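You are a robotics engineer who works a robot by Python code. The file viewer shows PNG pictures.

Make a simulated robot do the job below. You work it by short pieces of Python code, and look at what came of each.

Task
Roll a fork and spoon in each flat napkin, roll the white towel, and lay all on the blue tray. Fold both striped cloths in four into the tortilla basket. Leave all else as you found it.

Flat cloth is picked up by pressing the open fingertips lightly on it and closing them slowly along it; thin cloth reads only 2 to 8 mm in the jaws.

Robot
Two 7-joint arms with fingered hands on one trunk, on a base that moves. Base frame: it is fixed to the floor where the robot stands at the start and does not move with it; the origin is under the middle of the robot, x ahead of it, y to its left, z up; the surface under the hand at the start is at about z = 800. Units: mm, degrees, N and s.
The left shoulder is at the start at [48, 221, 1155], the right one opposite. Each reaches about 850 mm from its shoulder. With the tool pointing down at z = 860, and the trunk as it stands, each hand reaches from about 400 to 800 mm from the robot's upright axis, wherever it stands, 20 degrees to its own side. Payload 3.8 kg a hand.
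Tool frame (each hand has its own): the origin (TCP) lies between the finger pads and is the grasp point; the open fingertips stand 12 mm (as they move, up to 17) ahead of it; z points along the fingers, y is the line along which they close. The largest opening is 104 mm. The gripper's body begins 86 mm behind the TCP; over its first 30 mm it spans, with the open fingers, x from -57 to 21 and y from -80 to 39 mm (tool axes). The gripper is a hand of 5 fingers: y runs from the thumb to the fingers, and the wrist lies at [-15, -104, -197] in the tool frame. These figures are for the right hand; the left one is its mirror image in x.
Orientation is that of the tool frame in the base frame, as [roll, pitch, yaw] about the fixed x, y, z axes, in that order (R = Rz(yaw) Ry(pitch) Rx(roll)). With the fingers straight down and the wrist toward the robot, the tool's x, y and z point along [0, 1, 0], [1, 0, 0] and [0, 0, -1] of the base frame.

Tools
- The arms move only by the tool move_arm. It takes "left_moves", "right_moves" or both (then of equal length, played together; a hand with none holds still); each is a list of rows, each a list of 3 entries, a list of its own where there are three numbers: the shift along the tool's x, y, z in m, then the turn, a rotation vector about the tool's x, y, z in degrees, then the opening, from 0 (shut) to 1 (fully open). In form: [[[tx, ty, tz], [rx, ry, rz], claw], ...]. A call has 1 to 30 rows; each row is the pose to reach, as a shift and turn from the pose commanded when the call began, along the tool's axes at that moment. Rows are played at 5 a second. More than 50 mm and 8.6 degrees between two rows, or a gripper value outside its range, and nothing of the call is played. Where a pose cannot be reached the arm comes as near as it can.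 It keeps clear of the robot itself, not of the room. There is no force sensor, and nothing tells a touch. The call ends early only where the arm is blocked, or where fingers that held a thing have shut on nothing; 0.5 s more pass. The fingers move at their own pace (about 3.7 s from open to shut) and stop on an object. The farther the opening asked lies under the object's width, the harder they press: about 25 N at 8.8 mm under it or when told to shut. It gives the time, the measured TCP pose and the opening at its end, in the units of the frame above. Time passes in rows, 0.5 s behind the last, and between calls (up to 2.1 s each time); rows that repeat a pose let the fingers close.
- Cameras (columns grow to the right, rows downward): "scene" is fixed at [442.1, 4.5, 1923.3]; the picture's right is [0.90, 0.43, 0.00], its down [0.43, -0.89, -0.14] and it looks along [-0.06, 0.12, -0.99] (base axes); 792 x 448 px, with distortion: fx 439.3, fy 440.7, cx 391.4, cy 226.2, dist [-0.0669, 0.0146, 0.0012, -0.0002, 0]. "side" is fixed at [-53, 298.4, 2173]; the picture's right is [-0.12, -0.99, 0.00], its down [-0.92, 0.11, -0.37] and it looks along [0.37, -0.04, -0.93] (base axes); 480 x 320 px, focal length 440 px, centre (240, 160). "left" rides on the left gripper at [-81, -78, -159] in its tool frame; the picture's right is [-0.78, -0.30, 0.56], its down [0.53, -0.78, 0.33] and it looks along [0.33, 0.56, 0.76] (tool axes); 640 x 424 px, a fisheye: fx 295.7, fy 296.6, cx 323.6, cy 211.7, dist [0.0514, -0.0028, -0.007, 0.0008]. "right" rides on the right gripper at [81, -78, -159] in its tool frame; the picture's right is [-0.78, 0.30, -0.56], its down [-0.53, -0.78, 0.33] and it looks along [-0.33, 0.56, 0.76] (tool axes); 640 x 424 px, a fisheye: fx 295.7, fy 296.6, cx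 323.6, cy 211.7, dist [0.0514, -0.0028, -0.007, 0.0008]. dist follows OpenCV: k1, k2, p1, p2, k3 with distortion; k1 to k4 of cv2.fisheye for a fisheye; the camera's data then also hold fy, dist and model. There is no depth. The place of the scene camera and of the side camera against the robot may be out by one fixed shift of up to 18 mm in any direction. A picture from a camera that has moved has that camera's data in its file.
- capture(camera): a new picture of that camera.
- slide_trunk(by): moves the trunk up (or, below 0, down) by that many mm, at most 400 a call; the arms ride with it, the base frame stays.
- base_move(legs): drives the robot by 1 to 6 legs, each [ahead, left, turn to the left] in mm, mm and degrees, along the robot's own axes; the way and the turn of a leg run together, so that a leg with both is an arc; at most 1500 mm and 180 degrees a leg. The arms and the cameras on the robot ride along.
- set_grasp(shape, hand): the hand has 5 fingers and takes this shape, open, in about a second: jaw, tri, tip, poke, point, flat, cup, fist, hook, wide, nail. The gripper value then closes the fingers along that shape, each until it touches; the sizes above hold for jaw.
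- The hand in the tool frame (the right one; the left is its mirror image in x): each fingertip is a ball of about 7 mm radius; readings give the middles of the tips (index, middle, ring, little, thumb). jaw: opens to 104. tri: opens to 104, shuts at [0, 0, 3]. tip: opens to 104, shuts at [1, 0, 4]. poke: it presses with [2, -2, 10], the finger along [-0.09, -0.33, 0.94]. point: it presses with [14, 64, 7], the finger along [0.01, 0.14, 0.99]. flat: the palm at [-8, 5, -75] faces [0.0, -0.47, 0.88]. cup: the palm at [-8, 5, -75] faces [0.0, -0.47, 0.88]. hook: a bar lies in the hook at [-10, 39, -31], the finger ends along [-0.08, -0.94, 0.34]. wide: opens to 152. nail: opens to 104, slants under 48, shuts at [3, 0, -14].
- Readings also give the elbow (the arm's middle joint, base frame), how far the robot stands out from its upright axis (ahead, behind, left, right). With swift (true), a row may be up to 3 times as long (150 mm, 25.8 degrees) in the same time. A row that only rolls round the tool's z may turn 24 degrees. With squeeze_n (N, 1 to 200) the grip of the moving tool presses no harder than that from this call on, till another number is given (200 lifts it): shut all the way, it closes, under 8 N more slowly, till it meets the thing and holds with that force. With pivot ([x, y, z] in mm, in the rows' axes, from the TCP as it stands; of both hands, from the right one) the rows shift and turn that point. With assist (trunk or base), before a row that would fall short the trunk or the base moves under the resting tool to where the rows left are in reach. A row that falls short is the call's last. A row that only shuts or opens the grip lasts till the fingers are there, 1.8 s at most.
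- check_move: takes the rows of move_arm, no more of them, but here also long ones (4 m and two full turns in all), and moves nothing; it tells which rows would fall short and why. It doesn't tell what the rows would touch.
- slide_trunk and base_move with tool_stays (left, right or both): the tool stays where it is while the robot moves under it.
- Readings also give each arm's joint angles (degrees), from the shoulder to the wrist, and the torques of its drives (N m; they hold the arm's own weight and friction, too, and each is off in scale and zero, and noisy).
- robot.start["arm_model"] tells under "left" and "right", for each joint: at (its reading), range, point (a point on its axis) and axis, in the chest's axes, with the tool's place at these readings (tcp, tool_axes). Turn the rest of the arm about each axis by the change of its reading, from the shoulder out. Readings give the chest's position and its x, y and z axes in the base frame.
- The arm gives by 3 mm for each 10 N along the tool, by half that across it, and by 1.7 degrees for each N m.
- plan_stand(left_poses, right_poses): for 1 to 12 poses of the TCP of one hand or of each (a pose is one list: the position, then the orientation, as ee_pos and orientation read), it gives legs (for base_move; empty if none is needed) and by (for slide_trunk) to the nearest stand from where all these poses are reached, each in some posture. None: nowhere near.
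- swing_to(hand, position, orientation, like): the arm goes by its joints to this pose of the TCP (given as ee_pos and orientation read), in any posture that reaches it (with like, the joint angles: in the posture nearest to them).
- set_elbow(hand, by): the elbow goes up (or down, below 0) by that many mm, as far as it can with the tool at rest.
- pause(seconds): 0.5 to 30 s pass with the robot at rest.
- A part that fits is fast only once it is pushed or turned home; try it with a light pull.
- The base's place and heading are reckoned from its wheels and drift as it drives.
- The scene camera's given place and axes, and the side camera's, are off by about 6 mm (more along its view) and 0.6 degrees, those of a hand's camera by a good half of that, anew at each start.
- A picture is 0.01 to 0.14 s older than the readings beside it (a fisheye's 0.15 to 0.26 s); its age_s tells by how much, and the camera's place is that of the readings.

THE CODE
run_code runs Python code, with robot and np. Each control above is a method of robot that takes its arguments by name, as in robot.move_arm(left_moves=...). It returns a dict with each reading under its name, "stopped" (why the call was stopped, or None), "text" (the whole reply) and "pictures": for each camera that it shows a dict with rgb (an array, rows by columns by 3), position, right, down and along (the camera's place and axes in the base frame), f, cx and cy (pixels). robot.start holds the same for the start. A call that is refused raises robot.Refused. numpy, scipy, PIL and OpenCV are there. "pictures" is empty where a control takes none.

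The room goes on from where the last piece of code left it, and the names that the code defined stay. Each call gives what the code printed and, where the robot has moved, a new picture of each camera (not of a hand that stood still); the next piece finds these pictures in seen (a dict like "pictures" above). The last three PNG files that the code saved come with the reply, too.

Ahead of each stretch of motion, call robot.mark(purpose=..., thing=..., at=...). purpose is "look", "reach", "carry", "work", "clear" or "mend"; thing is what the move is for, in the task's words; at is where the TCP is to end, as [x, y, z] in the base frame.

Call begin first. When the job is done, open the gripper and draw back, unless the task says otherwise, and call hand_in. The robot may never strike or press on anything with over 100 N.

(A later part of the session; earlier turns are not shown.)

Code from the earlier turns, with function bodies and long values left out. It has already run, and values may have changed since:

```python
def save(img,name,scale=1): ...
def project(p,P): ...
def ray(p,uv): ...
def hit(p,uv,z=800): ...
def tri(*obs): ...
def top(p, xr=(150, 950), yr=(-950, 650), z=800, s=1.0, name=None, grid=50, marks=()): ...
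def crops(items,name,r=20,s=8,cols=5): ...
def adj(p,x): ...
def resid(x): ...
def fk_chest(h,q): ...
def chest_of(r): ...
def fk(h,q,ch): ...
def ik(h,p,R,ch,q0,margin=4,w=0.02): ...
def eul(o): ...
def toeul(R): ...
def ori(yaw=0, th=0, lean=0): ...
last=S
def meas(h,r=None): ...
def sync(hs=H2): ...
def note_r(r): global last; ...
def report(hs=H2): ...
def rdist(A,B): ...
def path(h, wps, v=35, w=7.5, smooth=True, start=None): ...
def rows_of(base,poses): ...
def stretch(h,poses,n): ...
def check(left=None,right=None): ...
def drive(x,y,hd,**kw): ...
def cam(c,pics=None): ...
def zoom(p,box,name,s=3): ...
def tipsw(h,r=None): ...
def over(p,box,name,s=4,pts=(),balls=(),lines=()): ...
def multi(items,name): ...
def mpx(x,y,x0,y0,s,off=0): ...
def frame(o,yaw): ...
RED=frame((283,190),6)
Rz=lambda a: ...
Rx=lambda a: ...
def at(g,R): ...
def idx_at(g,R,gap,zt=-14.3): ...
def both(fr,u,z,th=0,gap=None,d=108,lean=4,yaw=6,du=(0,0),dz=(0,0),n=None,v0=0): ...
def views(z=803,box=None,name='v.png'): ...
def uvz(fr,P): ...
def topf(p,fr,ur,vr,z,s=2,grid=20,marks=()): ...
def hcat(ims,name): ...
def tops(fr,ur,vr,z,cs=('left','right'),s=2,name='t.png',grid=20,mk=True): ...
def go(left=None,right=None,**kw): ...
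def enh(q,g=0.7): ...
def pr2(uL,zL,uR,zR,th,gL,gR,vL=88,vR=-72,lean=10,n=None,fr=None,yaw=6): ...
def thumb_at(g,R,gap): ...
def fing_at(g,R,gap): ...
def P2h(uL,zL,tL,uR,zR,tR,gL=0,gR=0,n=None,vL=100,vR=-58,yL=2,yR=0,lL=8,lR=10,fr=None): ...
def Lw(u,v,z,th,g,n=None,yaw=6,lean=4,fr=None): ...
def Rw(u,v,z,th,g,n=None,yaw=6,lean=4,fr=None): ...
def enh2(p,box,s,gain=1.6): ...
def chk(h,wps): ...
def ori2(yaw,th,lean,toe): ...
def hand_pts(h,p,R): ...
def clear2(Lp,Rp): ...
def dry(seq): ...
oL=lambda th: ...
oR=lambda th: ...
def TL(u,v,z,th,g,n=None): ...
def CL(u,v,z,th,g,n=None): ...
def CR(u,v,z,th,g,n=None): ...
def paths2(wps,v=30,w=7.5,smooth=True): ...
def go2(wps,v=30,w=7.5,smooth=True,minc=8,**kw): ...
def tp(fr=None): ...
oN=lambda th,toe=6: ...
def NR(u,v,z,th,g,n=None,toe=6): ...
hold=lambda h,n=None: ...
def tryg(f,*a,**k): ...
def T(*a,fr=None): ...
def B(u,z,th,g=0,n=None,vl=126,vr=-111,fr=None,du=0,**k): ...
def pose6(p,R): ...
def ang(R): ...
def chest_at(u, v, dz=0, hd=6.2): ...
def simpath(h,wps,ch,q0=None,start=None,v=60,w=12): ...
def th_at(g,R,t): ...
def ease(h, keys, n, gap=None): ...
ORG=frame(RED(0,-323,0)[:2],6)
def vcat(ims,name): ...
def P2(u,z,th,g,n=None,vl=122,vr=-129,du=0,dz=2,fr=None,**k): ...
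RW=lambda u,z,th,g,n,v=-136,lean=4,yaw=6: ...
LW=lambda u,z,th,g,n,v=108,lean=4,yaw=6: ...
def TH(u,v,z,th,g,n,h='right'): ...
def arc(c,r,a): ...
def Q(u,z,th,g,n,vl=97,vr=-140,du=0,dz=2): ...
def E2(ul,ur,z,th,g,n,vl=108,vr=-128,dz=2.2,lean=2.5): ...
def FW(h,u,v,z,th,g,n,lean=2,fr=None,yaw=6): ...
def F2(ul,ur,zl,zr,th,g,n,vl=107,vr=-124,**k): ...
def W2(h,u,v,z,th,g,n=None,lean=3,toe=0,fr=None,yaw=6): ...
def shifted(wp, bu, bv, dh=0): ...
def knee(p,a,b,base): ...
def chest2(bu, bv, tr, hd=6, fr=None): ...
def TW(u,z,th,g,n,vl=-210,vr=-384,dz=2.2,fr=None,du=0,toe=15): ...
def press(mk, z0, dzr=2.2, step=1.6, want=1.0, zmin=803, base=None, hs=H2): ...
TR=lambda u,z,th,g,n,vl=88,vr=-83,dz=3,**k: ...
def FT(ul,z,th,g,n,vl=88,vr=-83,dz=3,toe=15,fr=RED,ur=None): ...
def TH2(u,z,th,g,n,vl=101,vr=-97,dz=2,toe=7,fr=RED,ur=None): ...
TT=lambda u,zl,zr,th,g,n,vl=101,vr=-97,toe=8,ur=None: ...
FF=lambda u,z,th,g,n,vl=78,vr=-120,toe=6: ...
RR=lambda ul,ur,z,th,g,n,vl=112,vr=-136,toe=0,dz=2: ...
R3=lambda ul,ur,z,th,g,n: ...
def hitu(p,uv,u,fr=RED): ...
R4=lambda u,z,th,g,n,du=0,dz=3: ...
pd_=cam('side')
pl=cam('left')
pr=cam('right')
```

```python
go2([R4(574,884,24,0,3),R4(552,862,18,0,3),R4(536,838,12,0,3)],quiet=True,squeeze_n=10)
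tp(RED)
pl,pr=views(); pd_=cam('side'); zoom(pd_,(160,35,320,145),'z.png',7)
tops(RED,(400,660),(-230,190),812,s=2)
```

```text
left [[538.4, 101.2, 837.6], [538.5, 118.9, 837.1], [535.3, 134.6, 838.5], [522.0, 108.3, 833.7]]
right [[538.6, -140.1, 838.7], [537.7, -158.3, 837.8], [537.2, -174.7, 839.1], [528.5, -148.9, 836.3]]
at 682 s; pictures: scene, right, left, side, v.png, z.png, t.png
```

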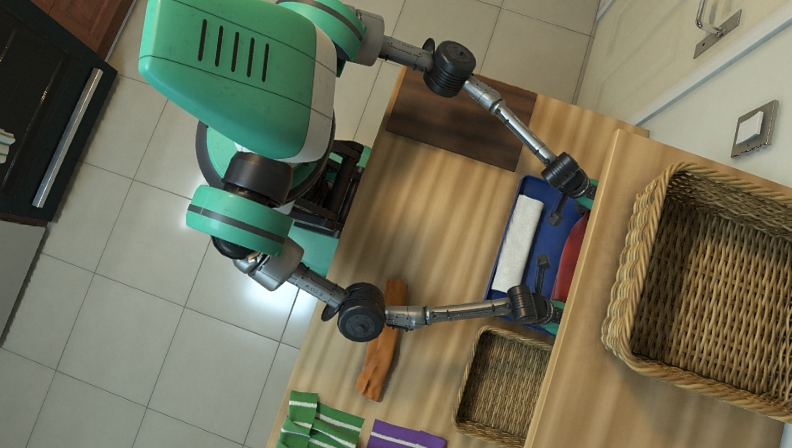

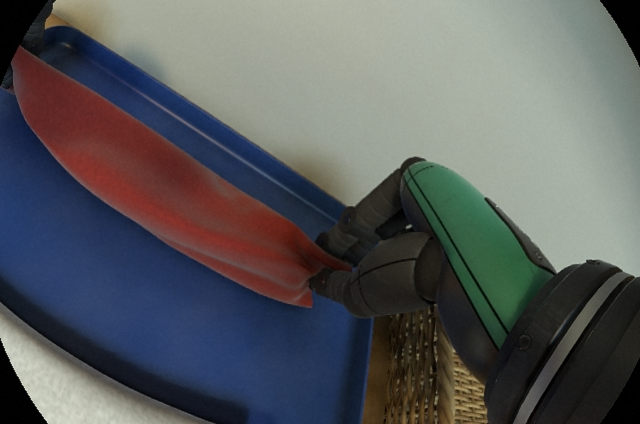

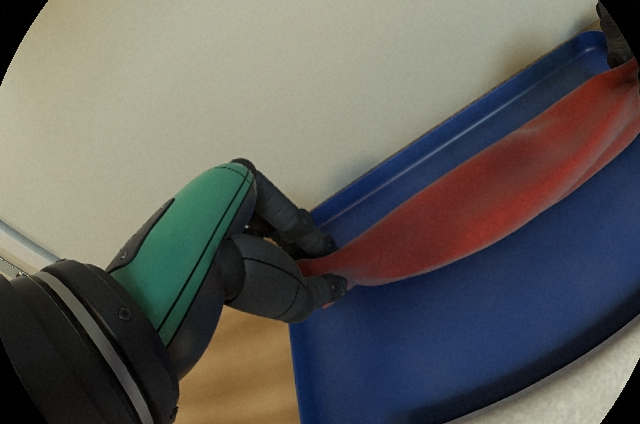

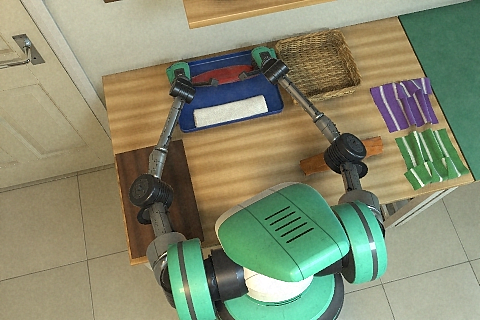

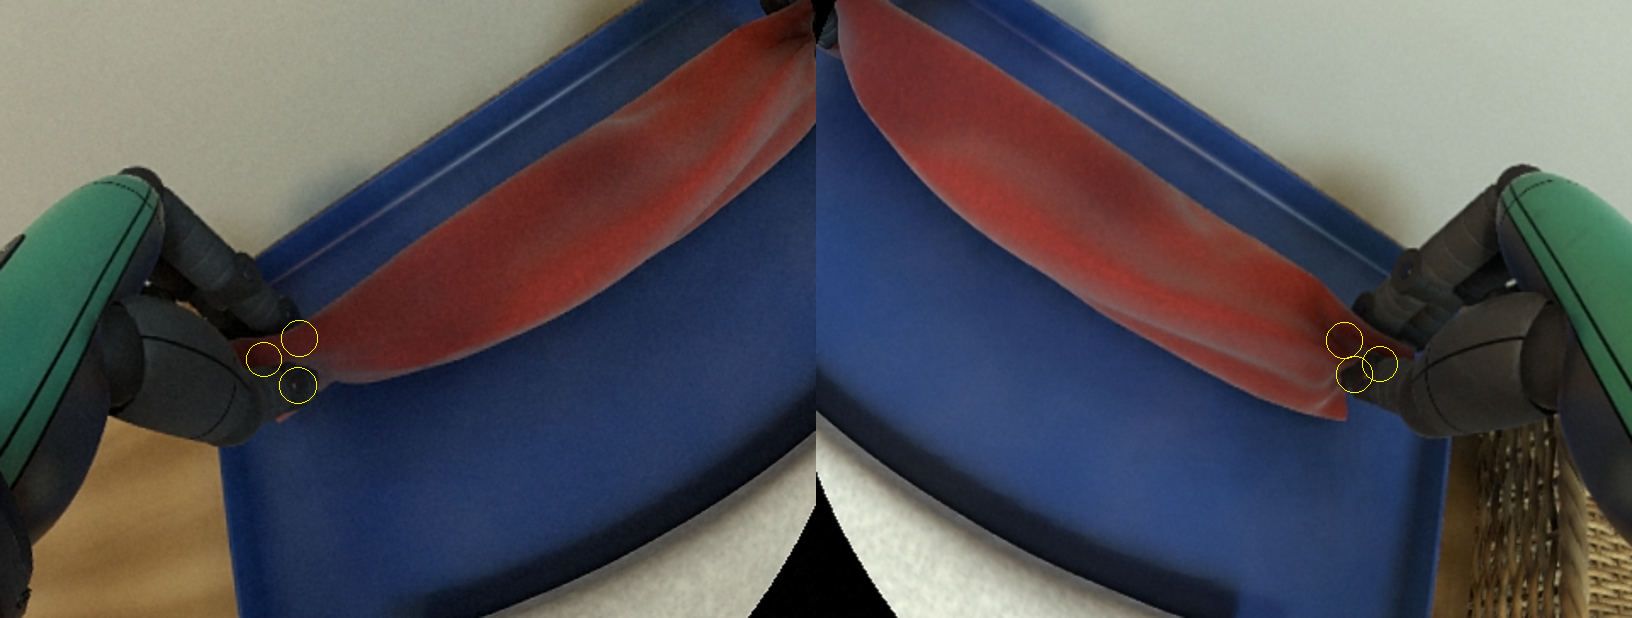

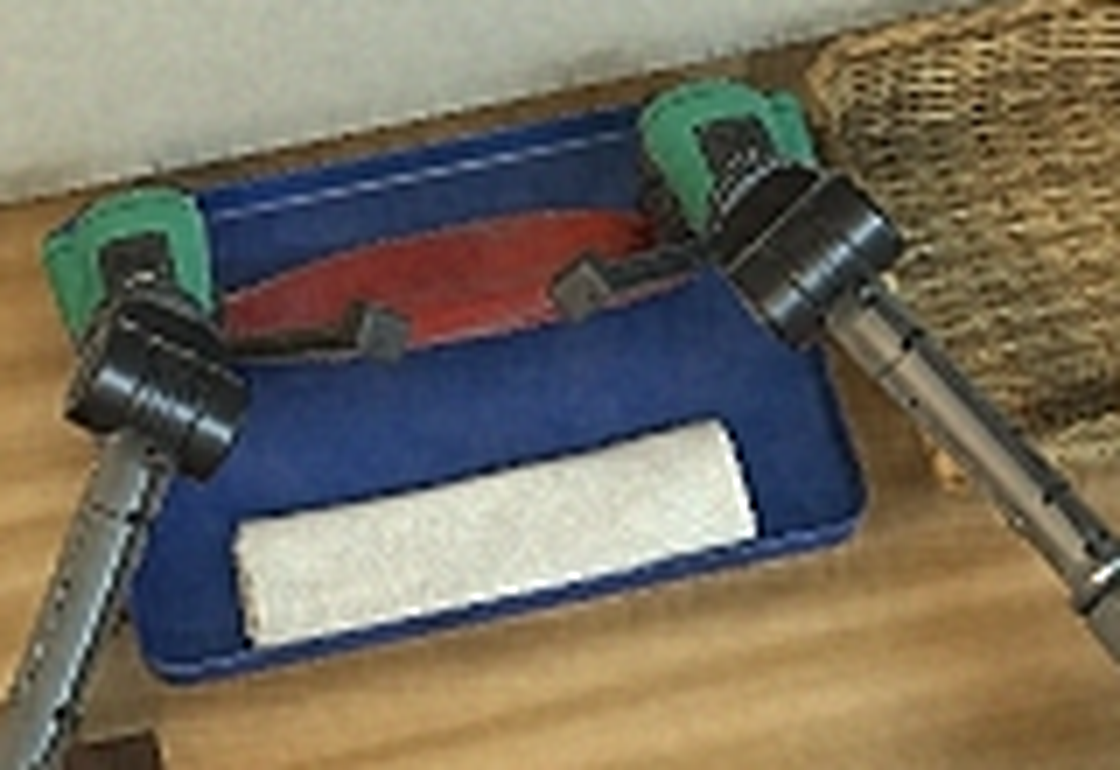

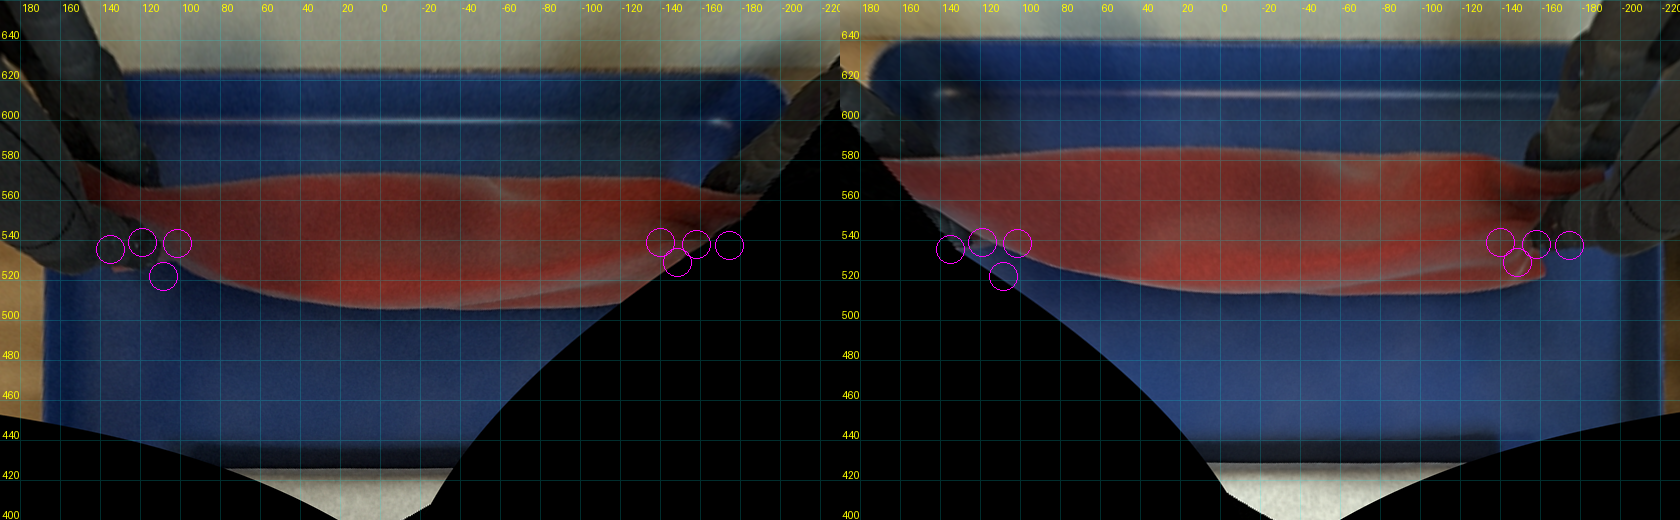

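```python
go2([R4(533,826,9,0,2),R4(533,818,7,0,2)],quiet=True,squeeze_n=10); report()
robot.mark(purpose="clear",thing="red napkin roll",at=RED(500,-20,890).tolist())
go2([R4(534,819,6,26,3),R4(535,822,6,48,3),R4(533,850,8,54,2),R4(495,890,12,56,3)],quiet=True)
pl,pr=views(); pd_=cam('side'); zoom(pd_,(160,35,320,145),'z.png',7)
tops(RED,(340,660),(-230,190),815,s=2,mk=False)
```

```text
left t 682.7 pos [800.5 352.7 821.2] err [-1.3 -0.4  3.2] rot err [-0.1 -0.8  0. ] gap 0.0 
   q [77.4, 11.4, -58.4, 45.1, 33.2, -51.5, 34.9] elb [352.9, 454.0, 1011.1] 
   tq [19.47, 0.72, 4.61, 3.83, -0.44, 0.69, -0.01] 
   tips [[-6.9, 3.0, 4.1], [10.8, 3.0, 4.0], [26.4, 0.2, 1.4], [43.3, 0.0, -11.4], [0.2, -13.9, 4.0]]
right t 682.7 pos [828.2  98.7 821.3] err [-0.4  0.2  0.3] rot err [ 0.1 -0.1 -0.1] gap 0.0 
   q [75.8, 15.7, -54.4, 46.7, 36.1, -51.3, 29.4] elb [403.1, -75.0, 1007.1] 
   tq [15.09, 0.41, 5.58, 2.49, -0.44, 0.23, 0.0] 
   tips [[6.5, 2.7, 4.5], [-10.3, 0.6, 3.4], [-26.6, 0.4, 1.2], [-43.2, 43.3, -11.6], [-0.9, -8.7, 3.3]]
at 687 s; pictures: scene, right, left, side, v.png, z.png, t.png
```

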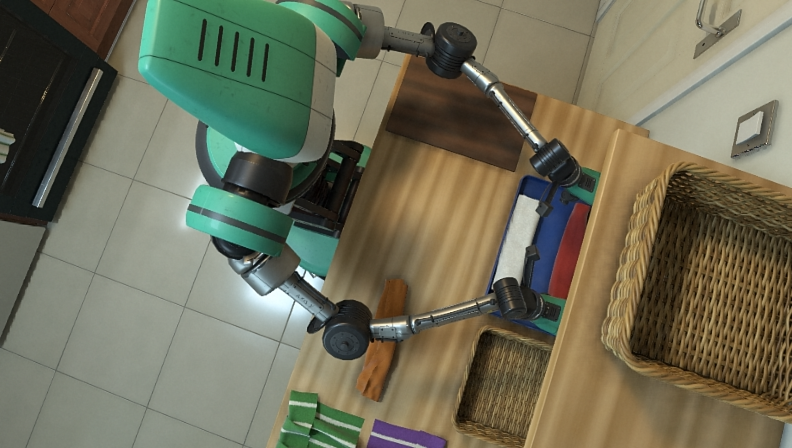

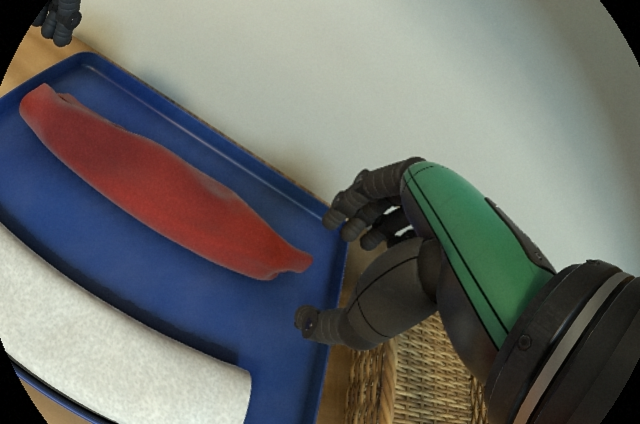

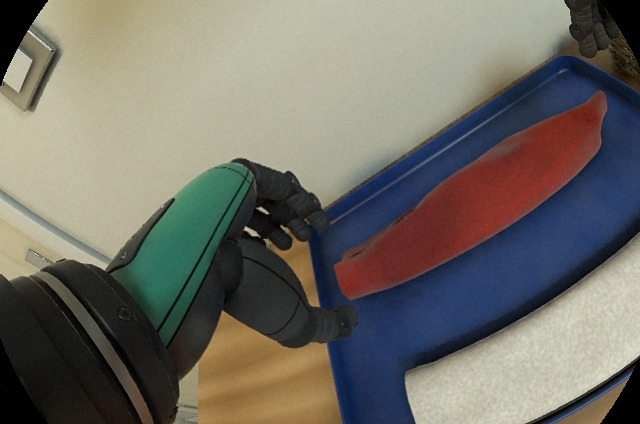

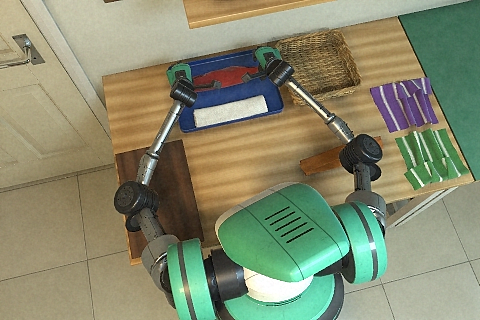

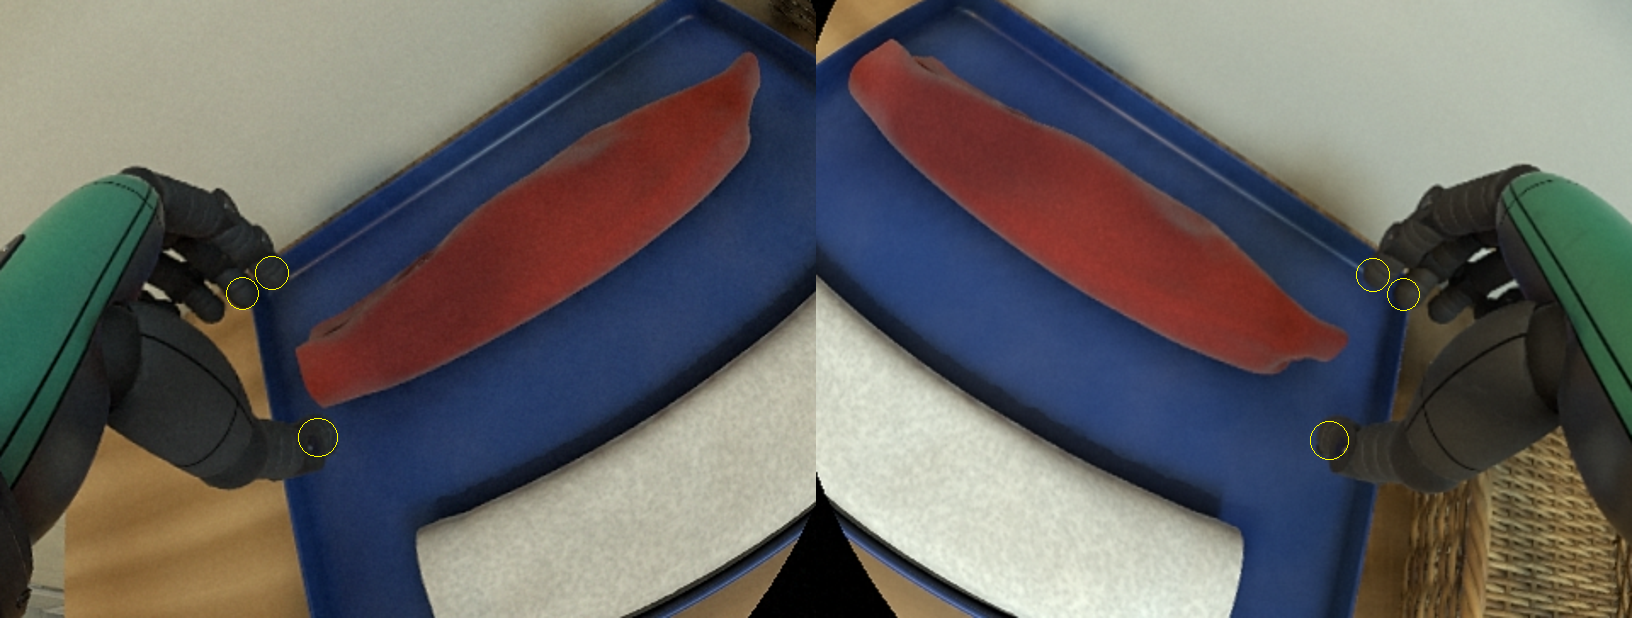

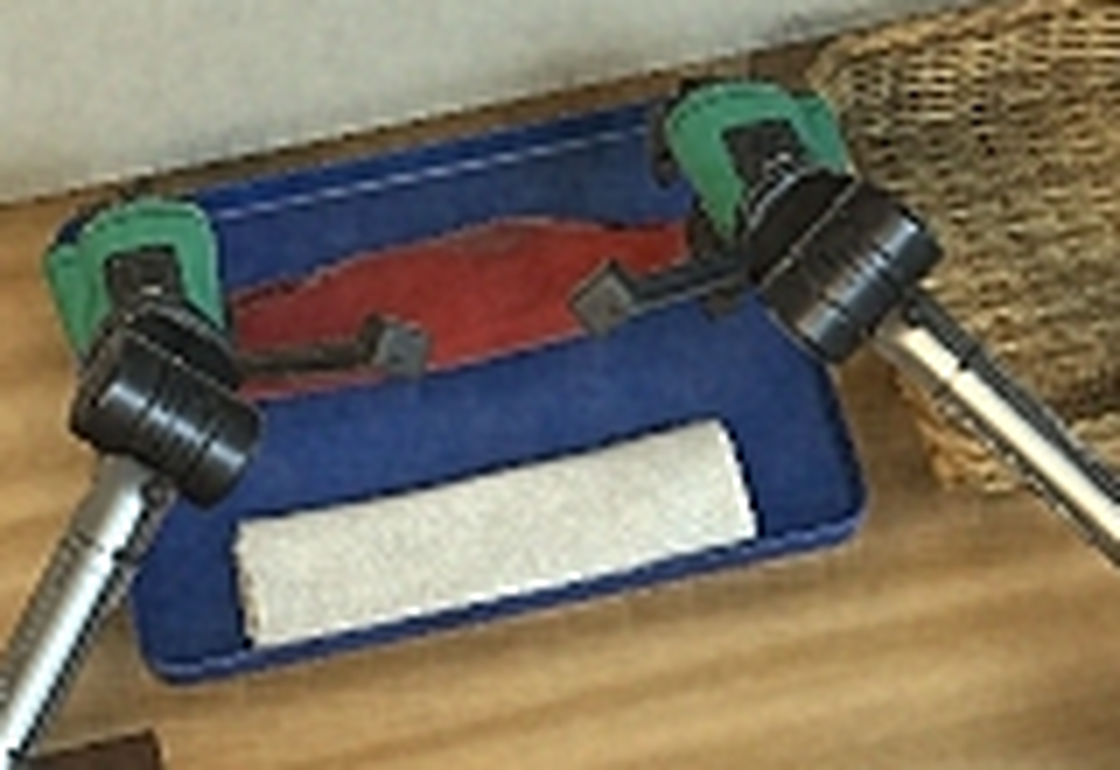

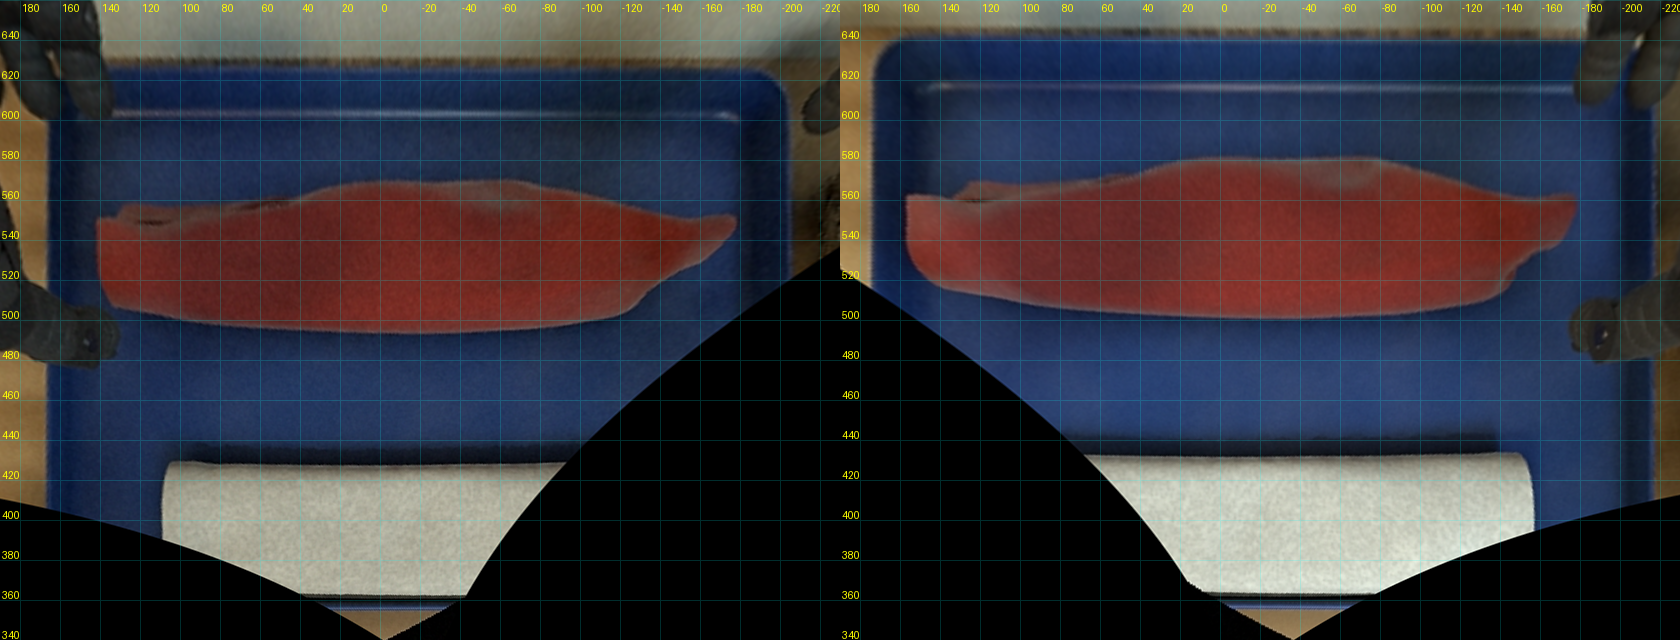

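```python
robot.mark(purpose="reach",thing="orange napkin roll",at=ORG(150,-25,815).tolist())
go2([RR(400,400,905,8,58,3,vl=95,vr=-158),RR(290,300,900,3,60,4,vl=40,vr=-212),RR(215,232,880,1,62,4,vl=-20,vr=-272)],quiet=True)
b=RED(-285,-175,0); r=drive(b[0],b[1],6.0); print(uvz(RED,[*last['robot x, y, heading'][:2],0]))
tp(ORG)
pl,pr=views()
tops(ORG,(70,250),(-220,170),812,s=2.2)
```

```text
base [18.1, -16.2, 6.3] None
[-285.00261921 -177.38082491    0.        ]
left [[204.1, 120.7, 876.0], [203.4, 137.6, 876.2], [203.6, 154.8, 879.2], [126.8, 126.8, 873.8]]
right [[223.6, -119.1, 880.1], [224.2, -136.0, 879.3], [224.1, -153.2, 881.8], [147.5, -125.5, 879.5]]
at 692 s; pictures: scene, right, left, side, v.png, t.png
```

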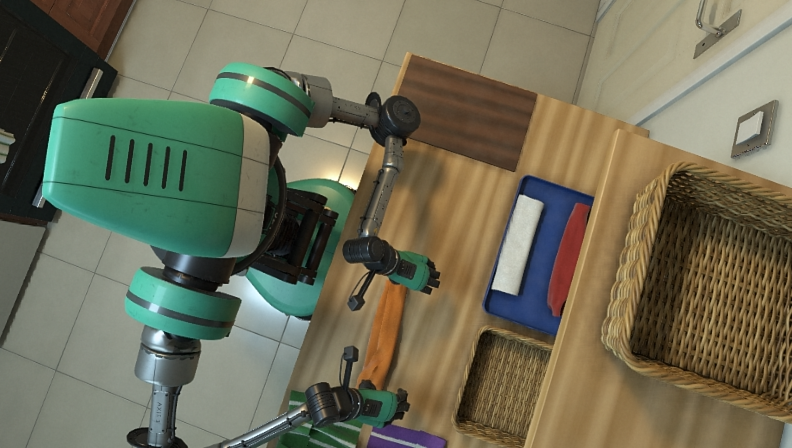

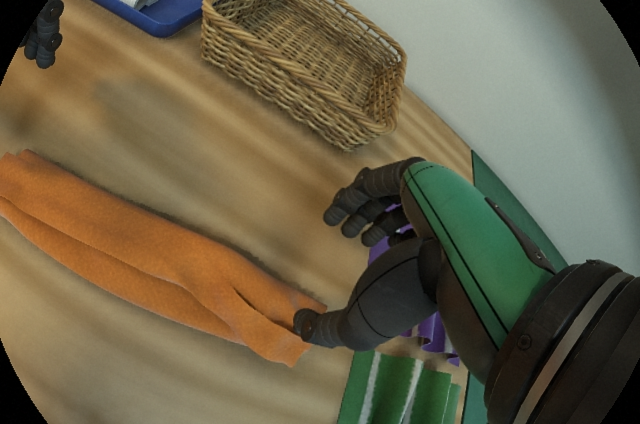

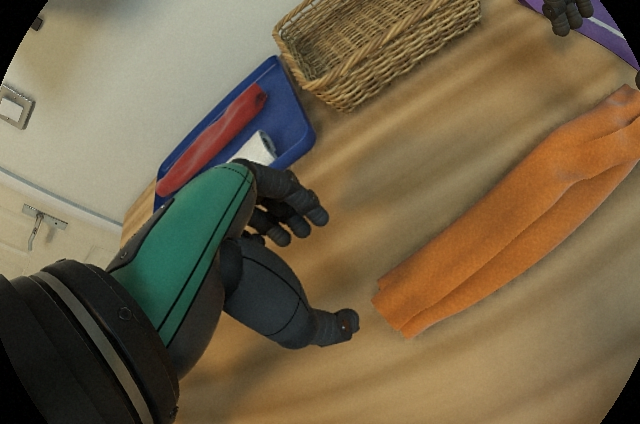

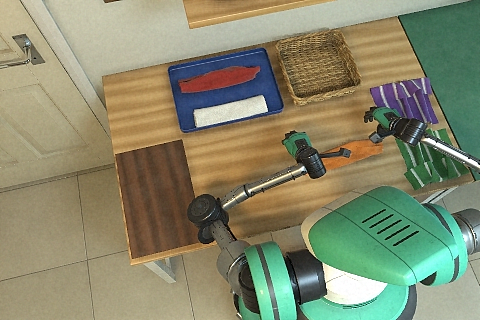

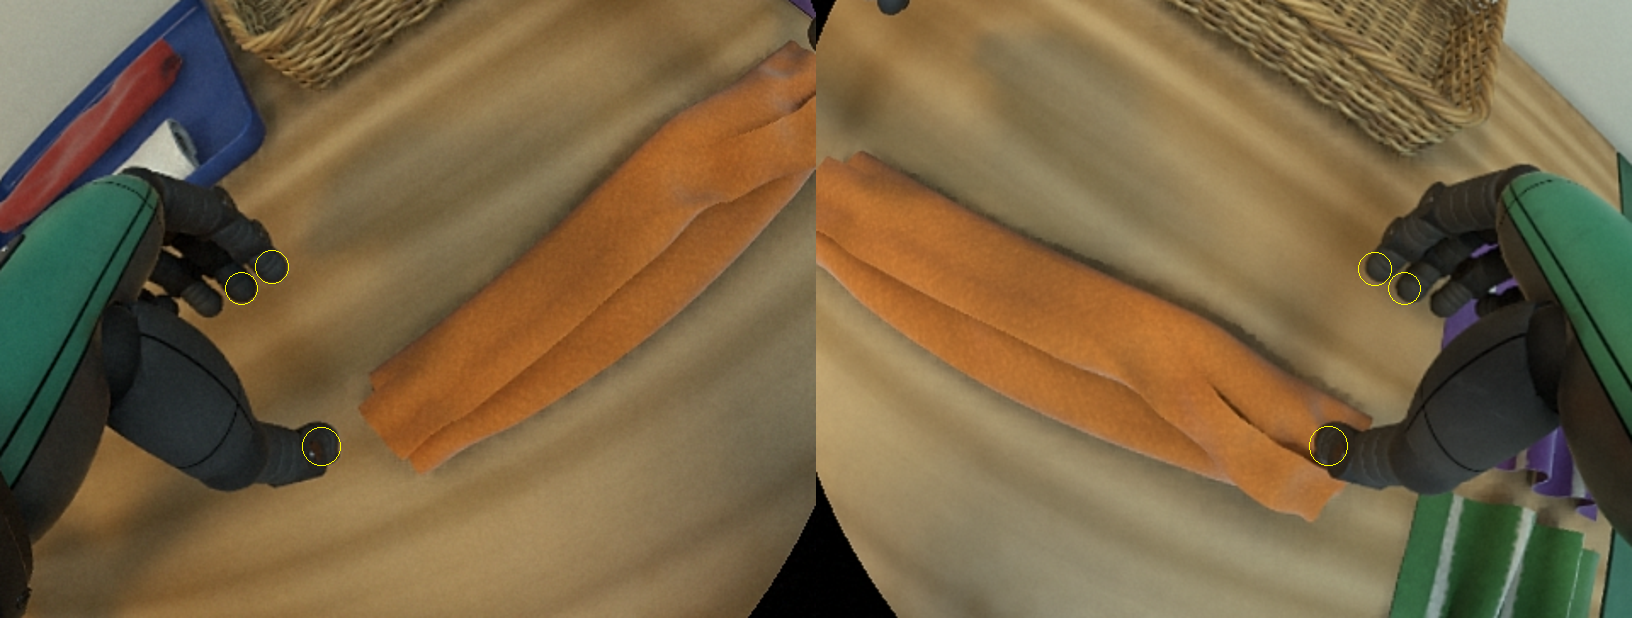

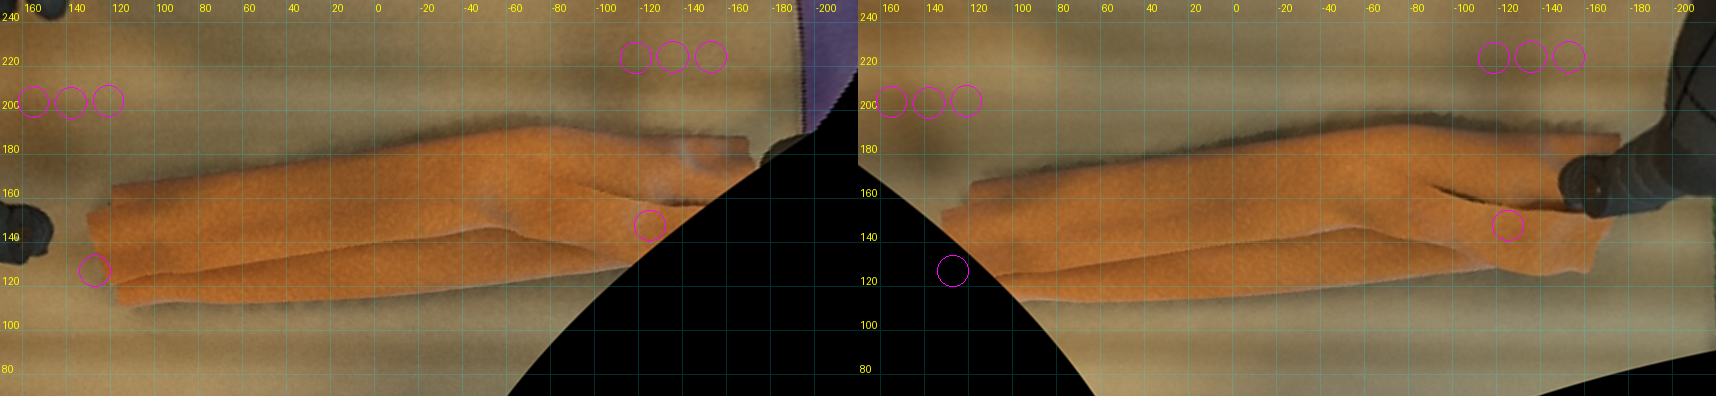

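```python
def OO(ul,ur,z,th,g,n,vl=92,vr=-141,dz=2,yaw=10,fr=None,gr=None):
    return [W2('left',ul,vl,z,th,g,n,lean=1.5,toe=1,yaw=yaw,fr=fr),W2('right',ur,vr,z+dz,th,g if gr is None else gr,n,lean=2.5,toe=1,yaw=yaw,fr=fr)]
go2([OO(144,162,845,1.5,62,4,gr=66),OO(141,159,822,1.5,62,2,gr=66),OO(141,159,811.8,1.5,62,2,gr=66)],quiet=True,squeeze_n=5)
report()
go2([OO(141,159,811.8,2,0,1),OO(141,159,811.8,2,0,8)],quiet=True,squeeze_n=6)
tp(ORG); print(last['left_finger_gap'],last['right_finger_gap'])
pl,pr=views()
```

```text
left t 695.2 pos [447.1 -25.6 811.9] err [-0.3 -0.6  0.1] rot err [-0.  -0.1 -0.2] gap 60.8 
   q [60.4, 17.1, -75.9, 116.1, 15.4, -102.3, 82.3] elb [272.0, 292.3, 932.8] 
   tq [11.97, -1.94, 6.3, 3.49, -0.72, -0.08, -0.05] 
   tips [[-6.2, 38.5, 4.2], [10.7, 37.7, 3.5], [27.8, 38.0, 0.0], [43.0, 40.3, -12.0], [-0.3, -38.9, 4.0]]
right t 695.2 pos [ 490.1 -256.1  813.9] err [ 0.5 -1.3  0.1] rot err [0.1 0.  0.1] gap 62.7 
   q [36.1, 90.8, -46.5, 131.3, 46.3, -44.8, 54.7] elb [159.0, -517.9, 1104.9] 
   tq [4.46, 11.01, 8.95, -0.29, -0.58, 0.11, 0.01] 
   tips [[6.6, 40.0, 2.9], [-11.2, 40.3, 4.5], [-27.8, 39.7, 0.7], [-42.5, 41.6, -11.9], [0.3, -41.4, 2.8]]
left [[147.2, 85.2, 807.9], [145.7, 103.0, 809.0], [144.5, 120.0, 812.5], [126.7, 89.4, 808.3]]
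right [[173.0, -133.5, 810.6], [168.8, -150.9, 809.9], [168.3, -168.9, 811.6], [144.7, -142.4, 810.8]]
3.4 12.5
at 698 s; pictures: scene, right, left, side, v.png
```

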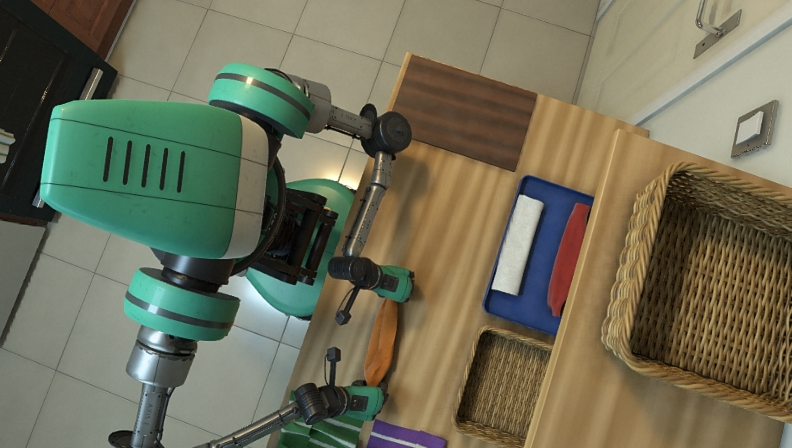

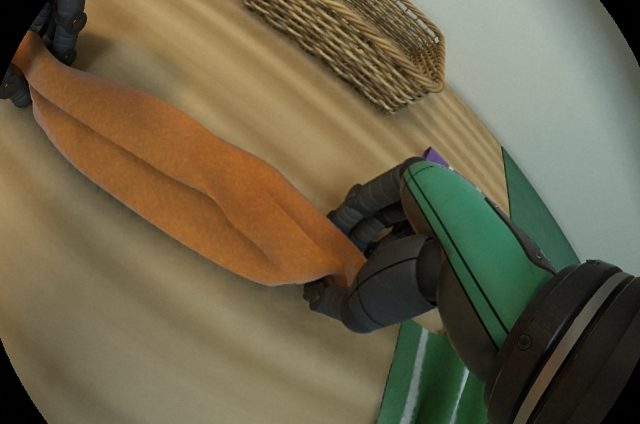

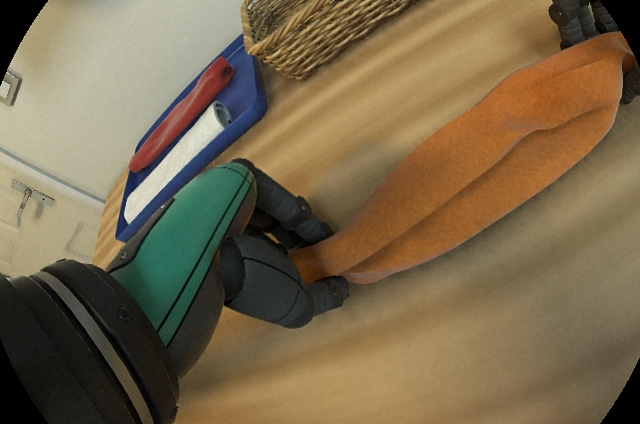

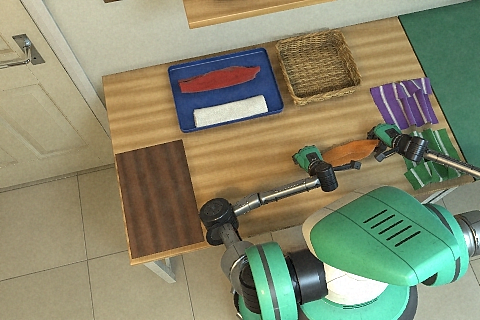

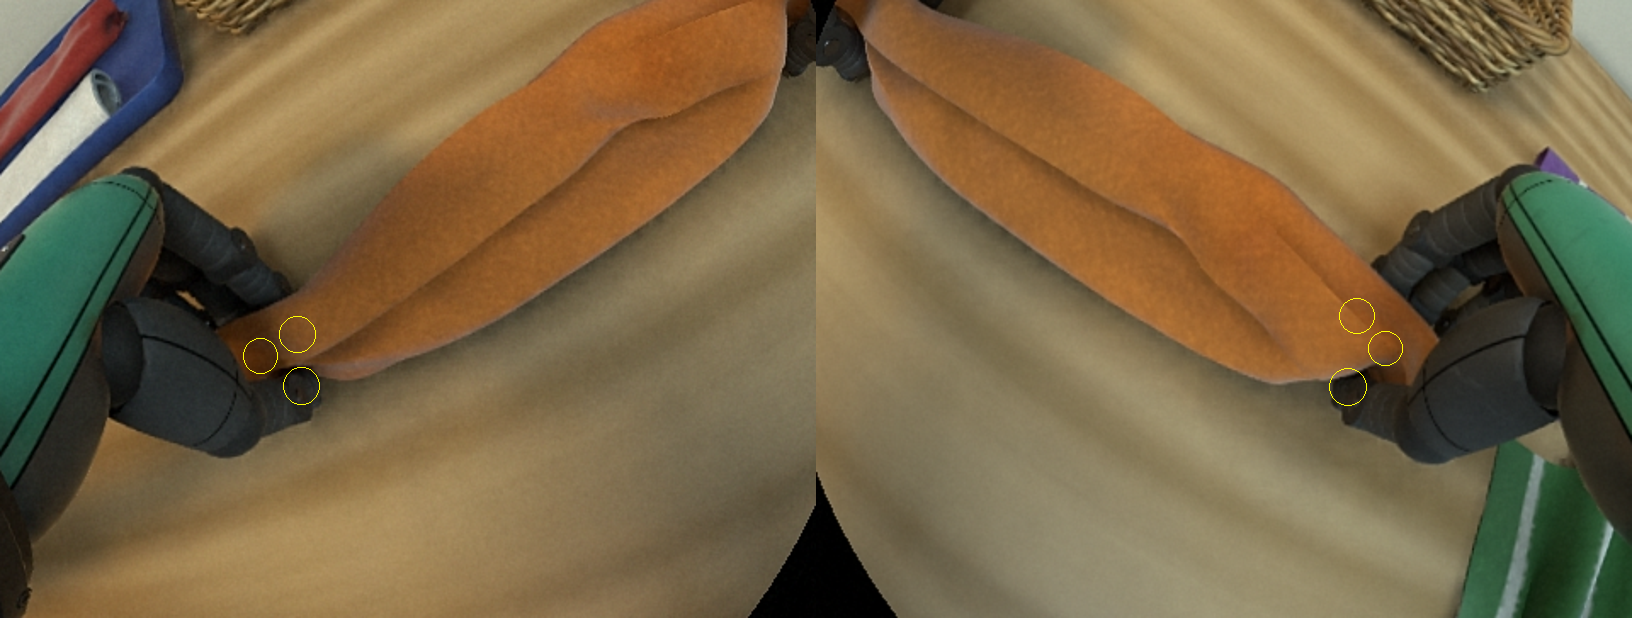

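```python
robot.mark(purpose="carry",thing="orange napkin roll",at=RED(463,-20,820).tolist())
go2([OO(141,159,812,2,0,3),OO(141,159,817,2,0,2),OO(158,174,860,3,0,3,vl=100,vr=-133)],quiet=True,squeeze_n=9)
print(last['left_finger_gap'],last['right_finger_gap'])
pl,pr=views()
```

```text
0.0 0.0
at 700 s; pictures: scene, right, left, side, v.png
```

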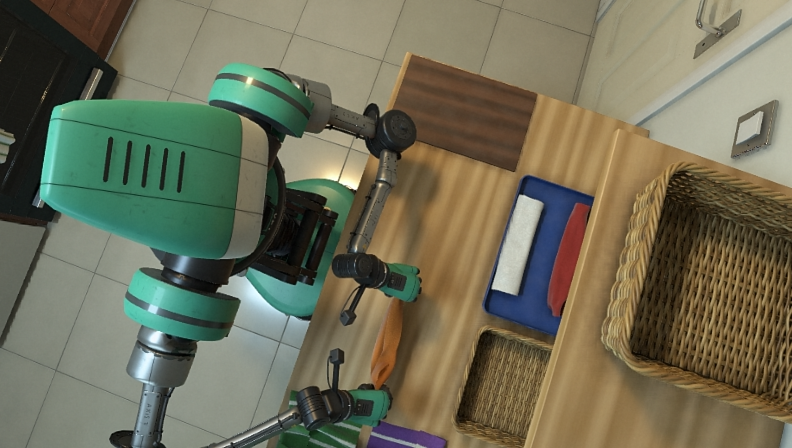

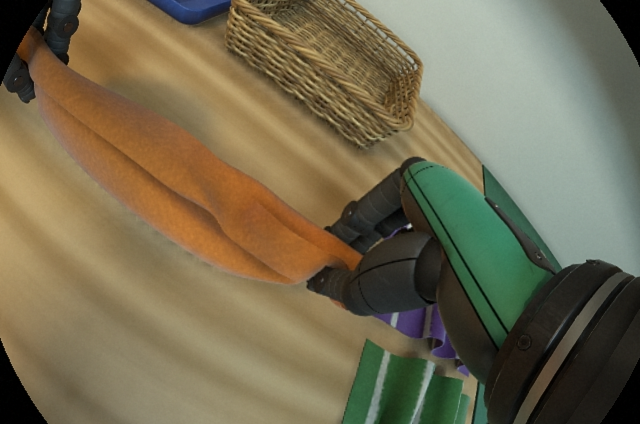

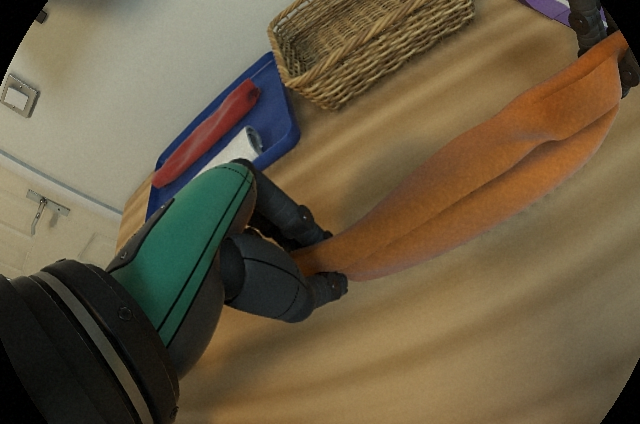

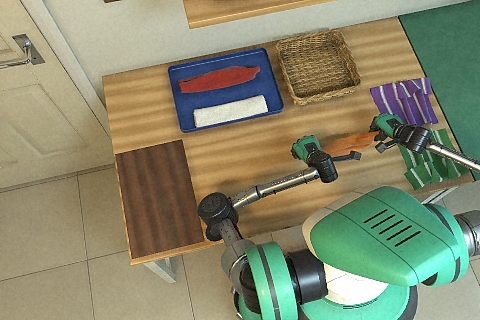

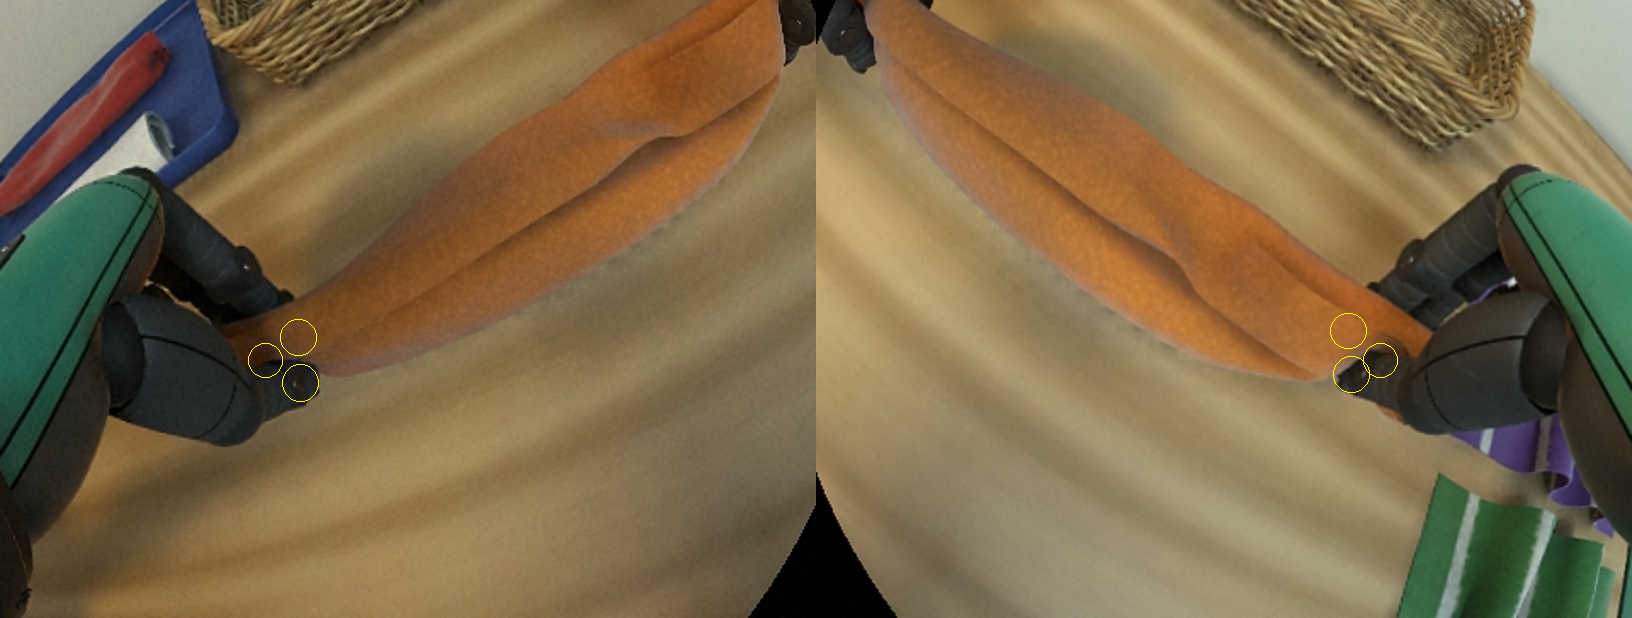

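```python
OR=lambda u,vl,z,th,g,n,du=0,yaw=6,dz=3: OO(u+du,u-du,z,th,g,n,vl=vl,vr=vl-234,fr=RED,yaw=yaw,dz=dz)
go2([OR(230,-120,888,5,0,5,du=-5,yaw=8),OR(300,30,892,7,0,6,du=-1),OR(385,90,886,9,0,4),OR(460,97,866,9,0,4)],quiet=True,squeeze_n=9)
report(); tp(RED)
pl,pr=views(); ps=cam('scene'); zoom(ps,(470,160,610,350),'z.png',5)
tops(RED,(340,660),(-230,190),820,s=2)
```

```text
left t 706.4 pos [730.4 333.7 867.6] err [ 0.1 -0.9  1.6] rot err [ 0.   0.2 -0.2] gap 0.0 
   q [73.8, 35.3, -51.8, 62.9, 47.2, -54.1, 20.6] elb [271.0, 384.0, 1013.8] 
   tq [18.17, 2.98, 6.26, 3.59, -0.33, 0.88, 0.06] 
   tips [[-7.0, 3.6, 3.7], [10.9, 3.1, 5.1], [28.1, -0.1, 0.4], [42.9, 2.4, -11.8], [-1.1, -13.1, 4.3]]
right t 706.4 pos [754.2 101.6 870.3] err [-0.6 -0.2  1.3] rot err [ 0.  -0.2  0. ] gap 0.0 
   q [83.6, -3.4, -63.8, 41.7, 28.2, -58.1, 47.5] elb [377.0, -157.1, 1038.9] 
   tq [14.53, -2.0, 5.08, 2.1, -0.68, 0.21, 0.04] 
   tips [[6.4, 7.7, 5.7], [-11.4, 3.5, 5.6], [-29.2, -0.3, 0.7], [-43.3, 2.7, -12.6], [-0.5, -8.8, 4.1]]
left [[463.9, 89.0, 864.7], [464.1, 106.8, 862.8], [460.6, 124.2, 866.6], [447.7, 95.2, 861.4]]
right [[467.7, -130.4, 866.2], [464.0, -148.3, 864.9], [459.9, -166.3, 868.4], [451.4, -137.6, 864.8]]
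at 706 s; pictures: scene, right, left, side, v.png, z.png, t.png
```

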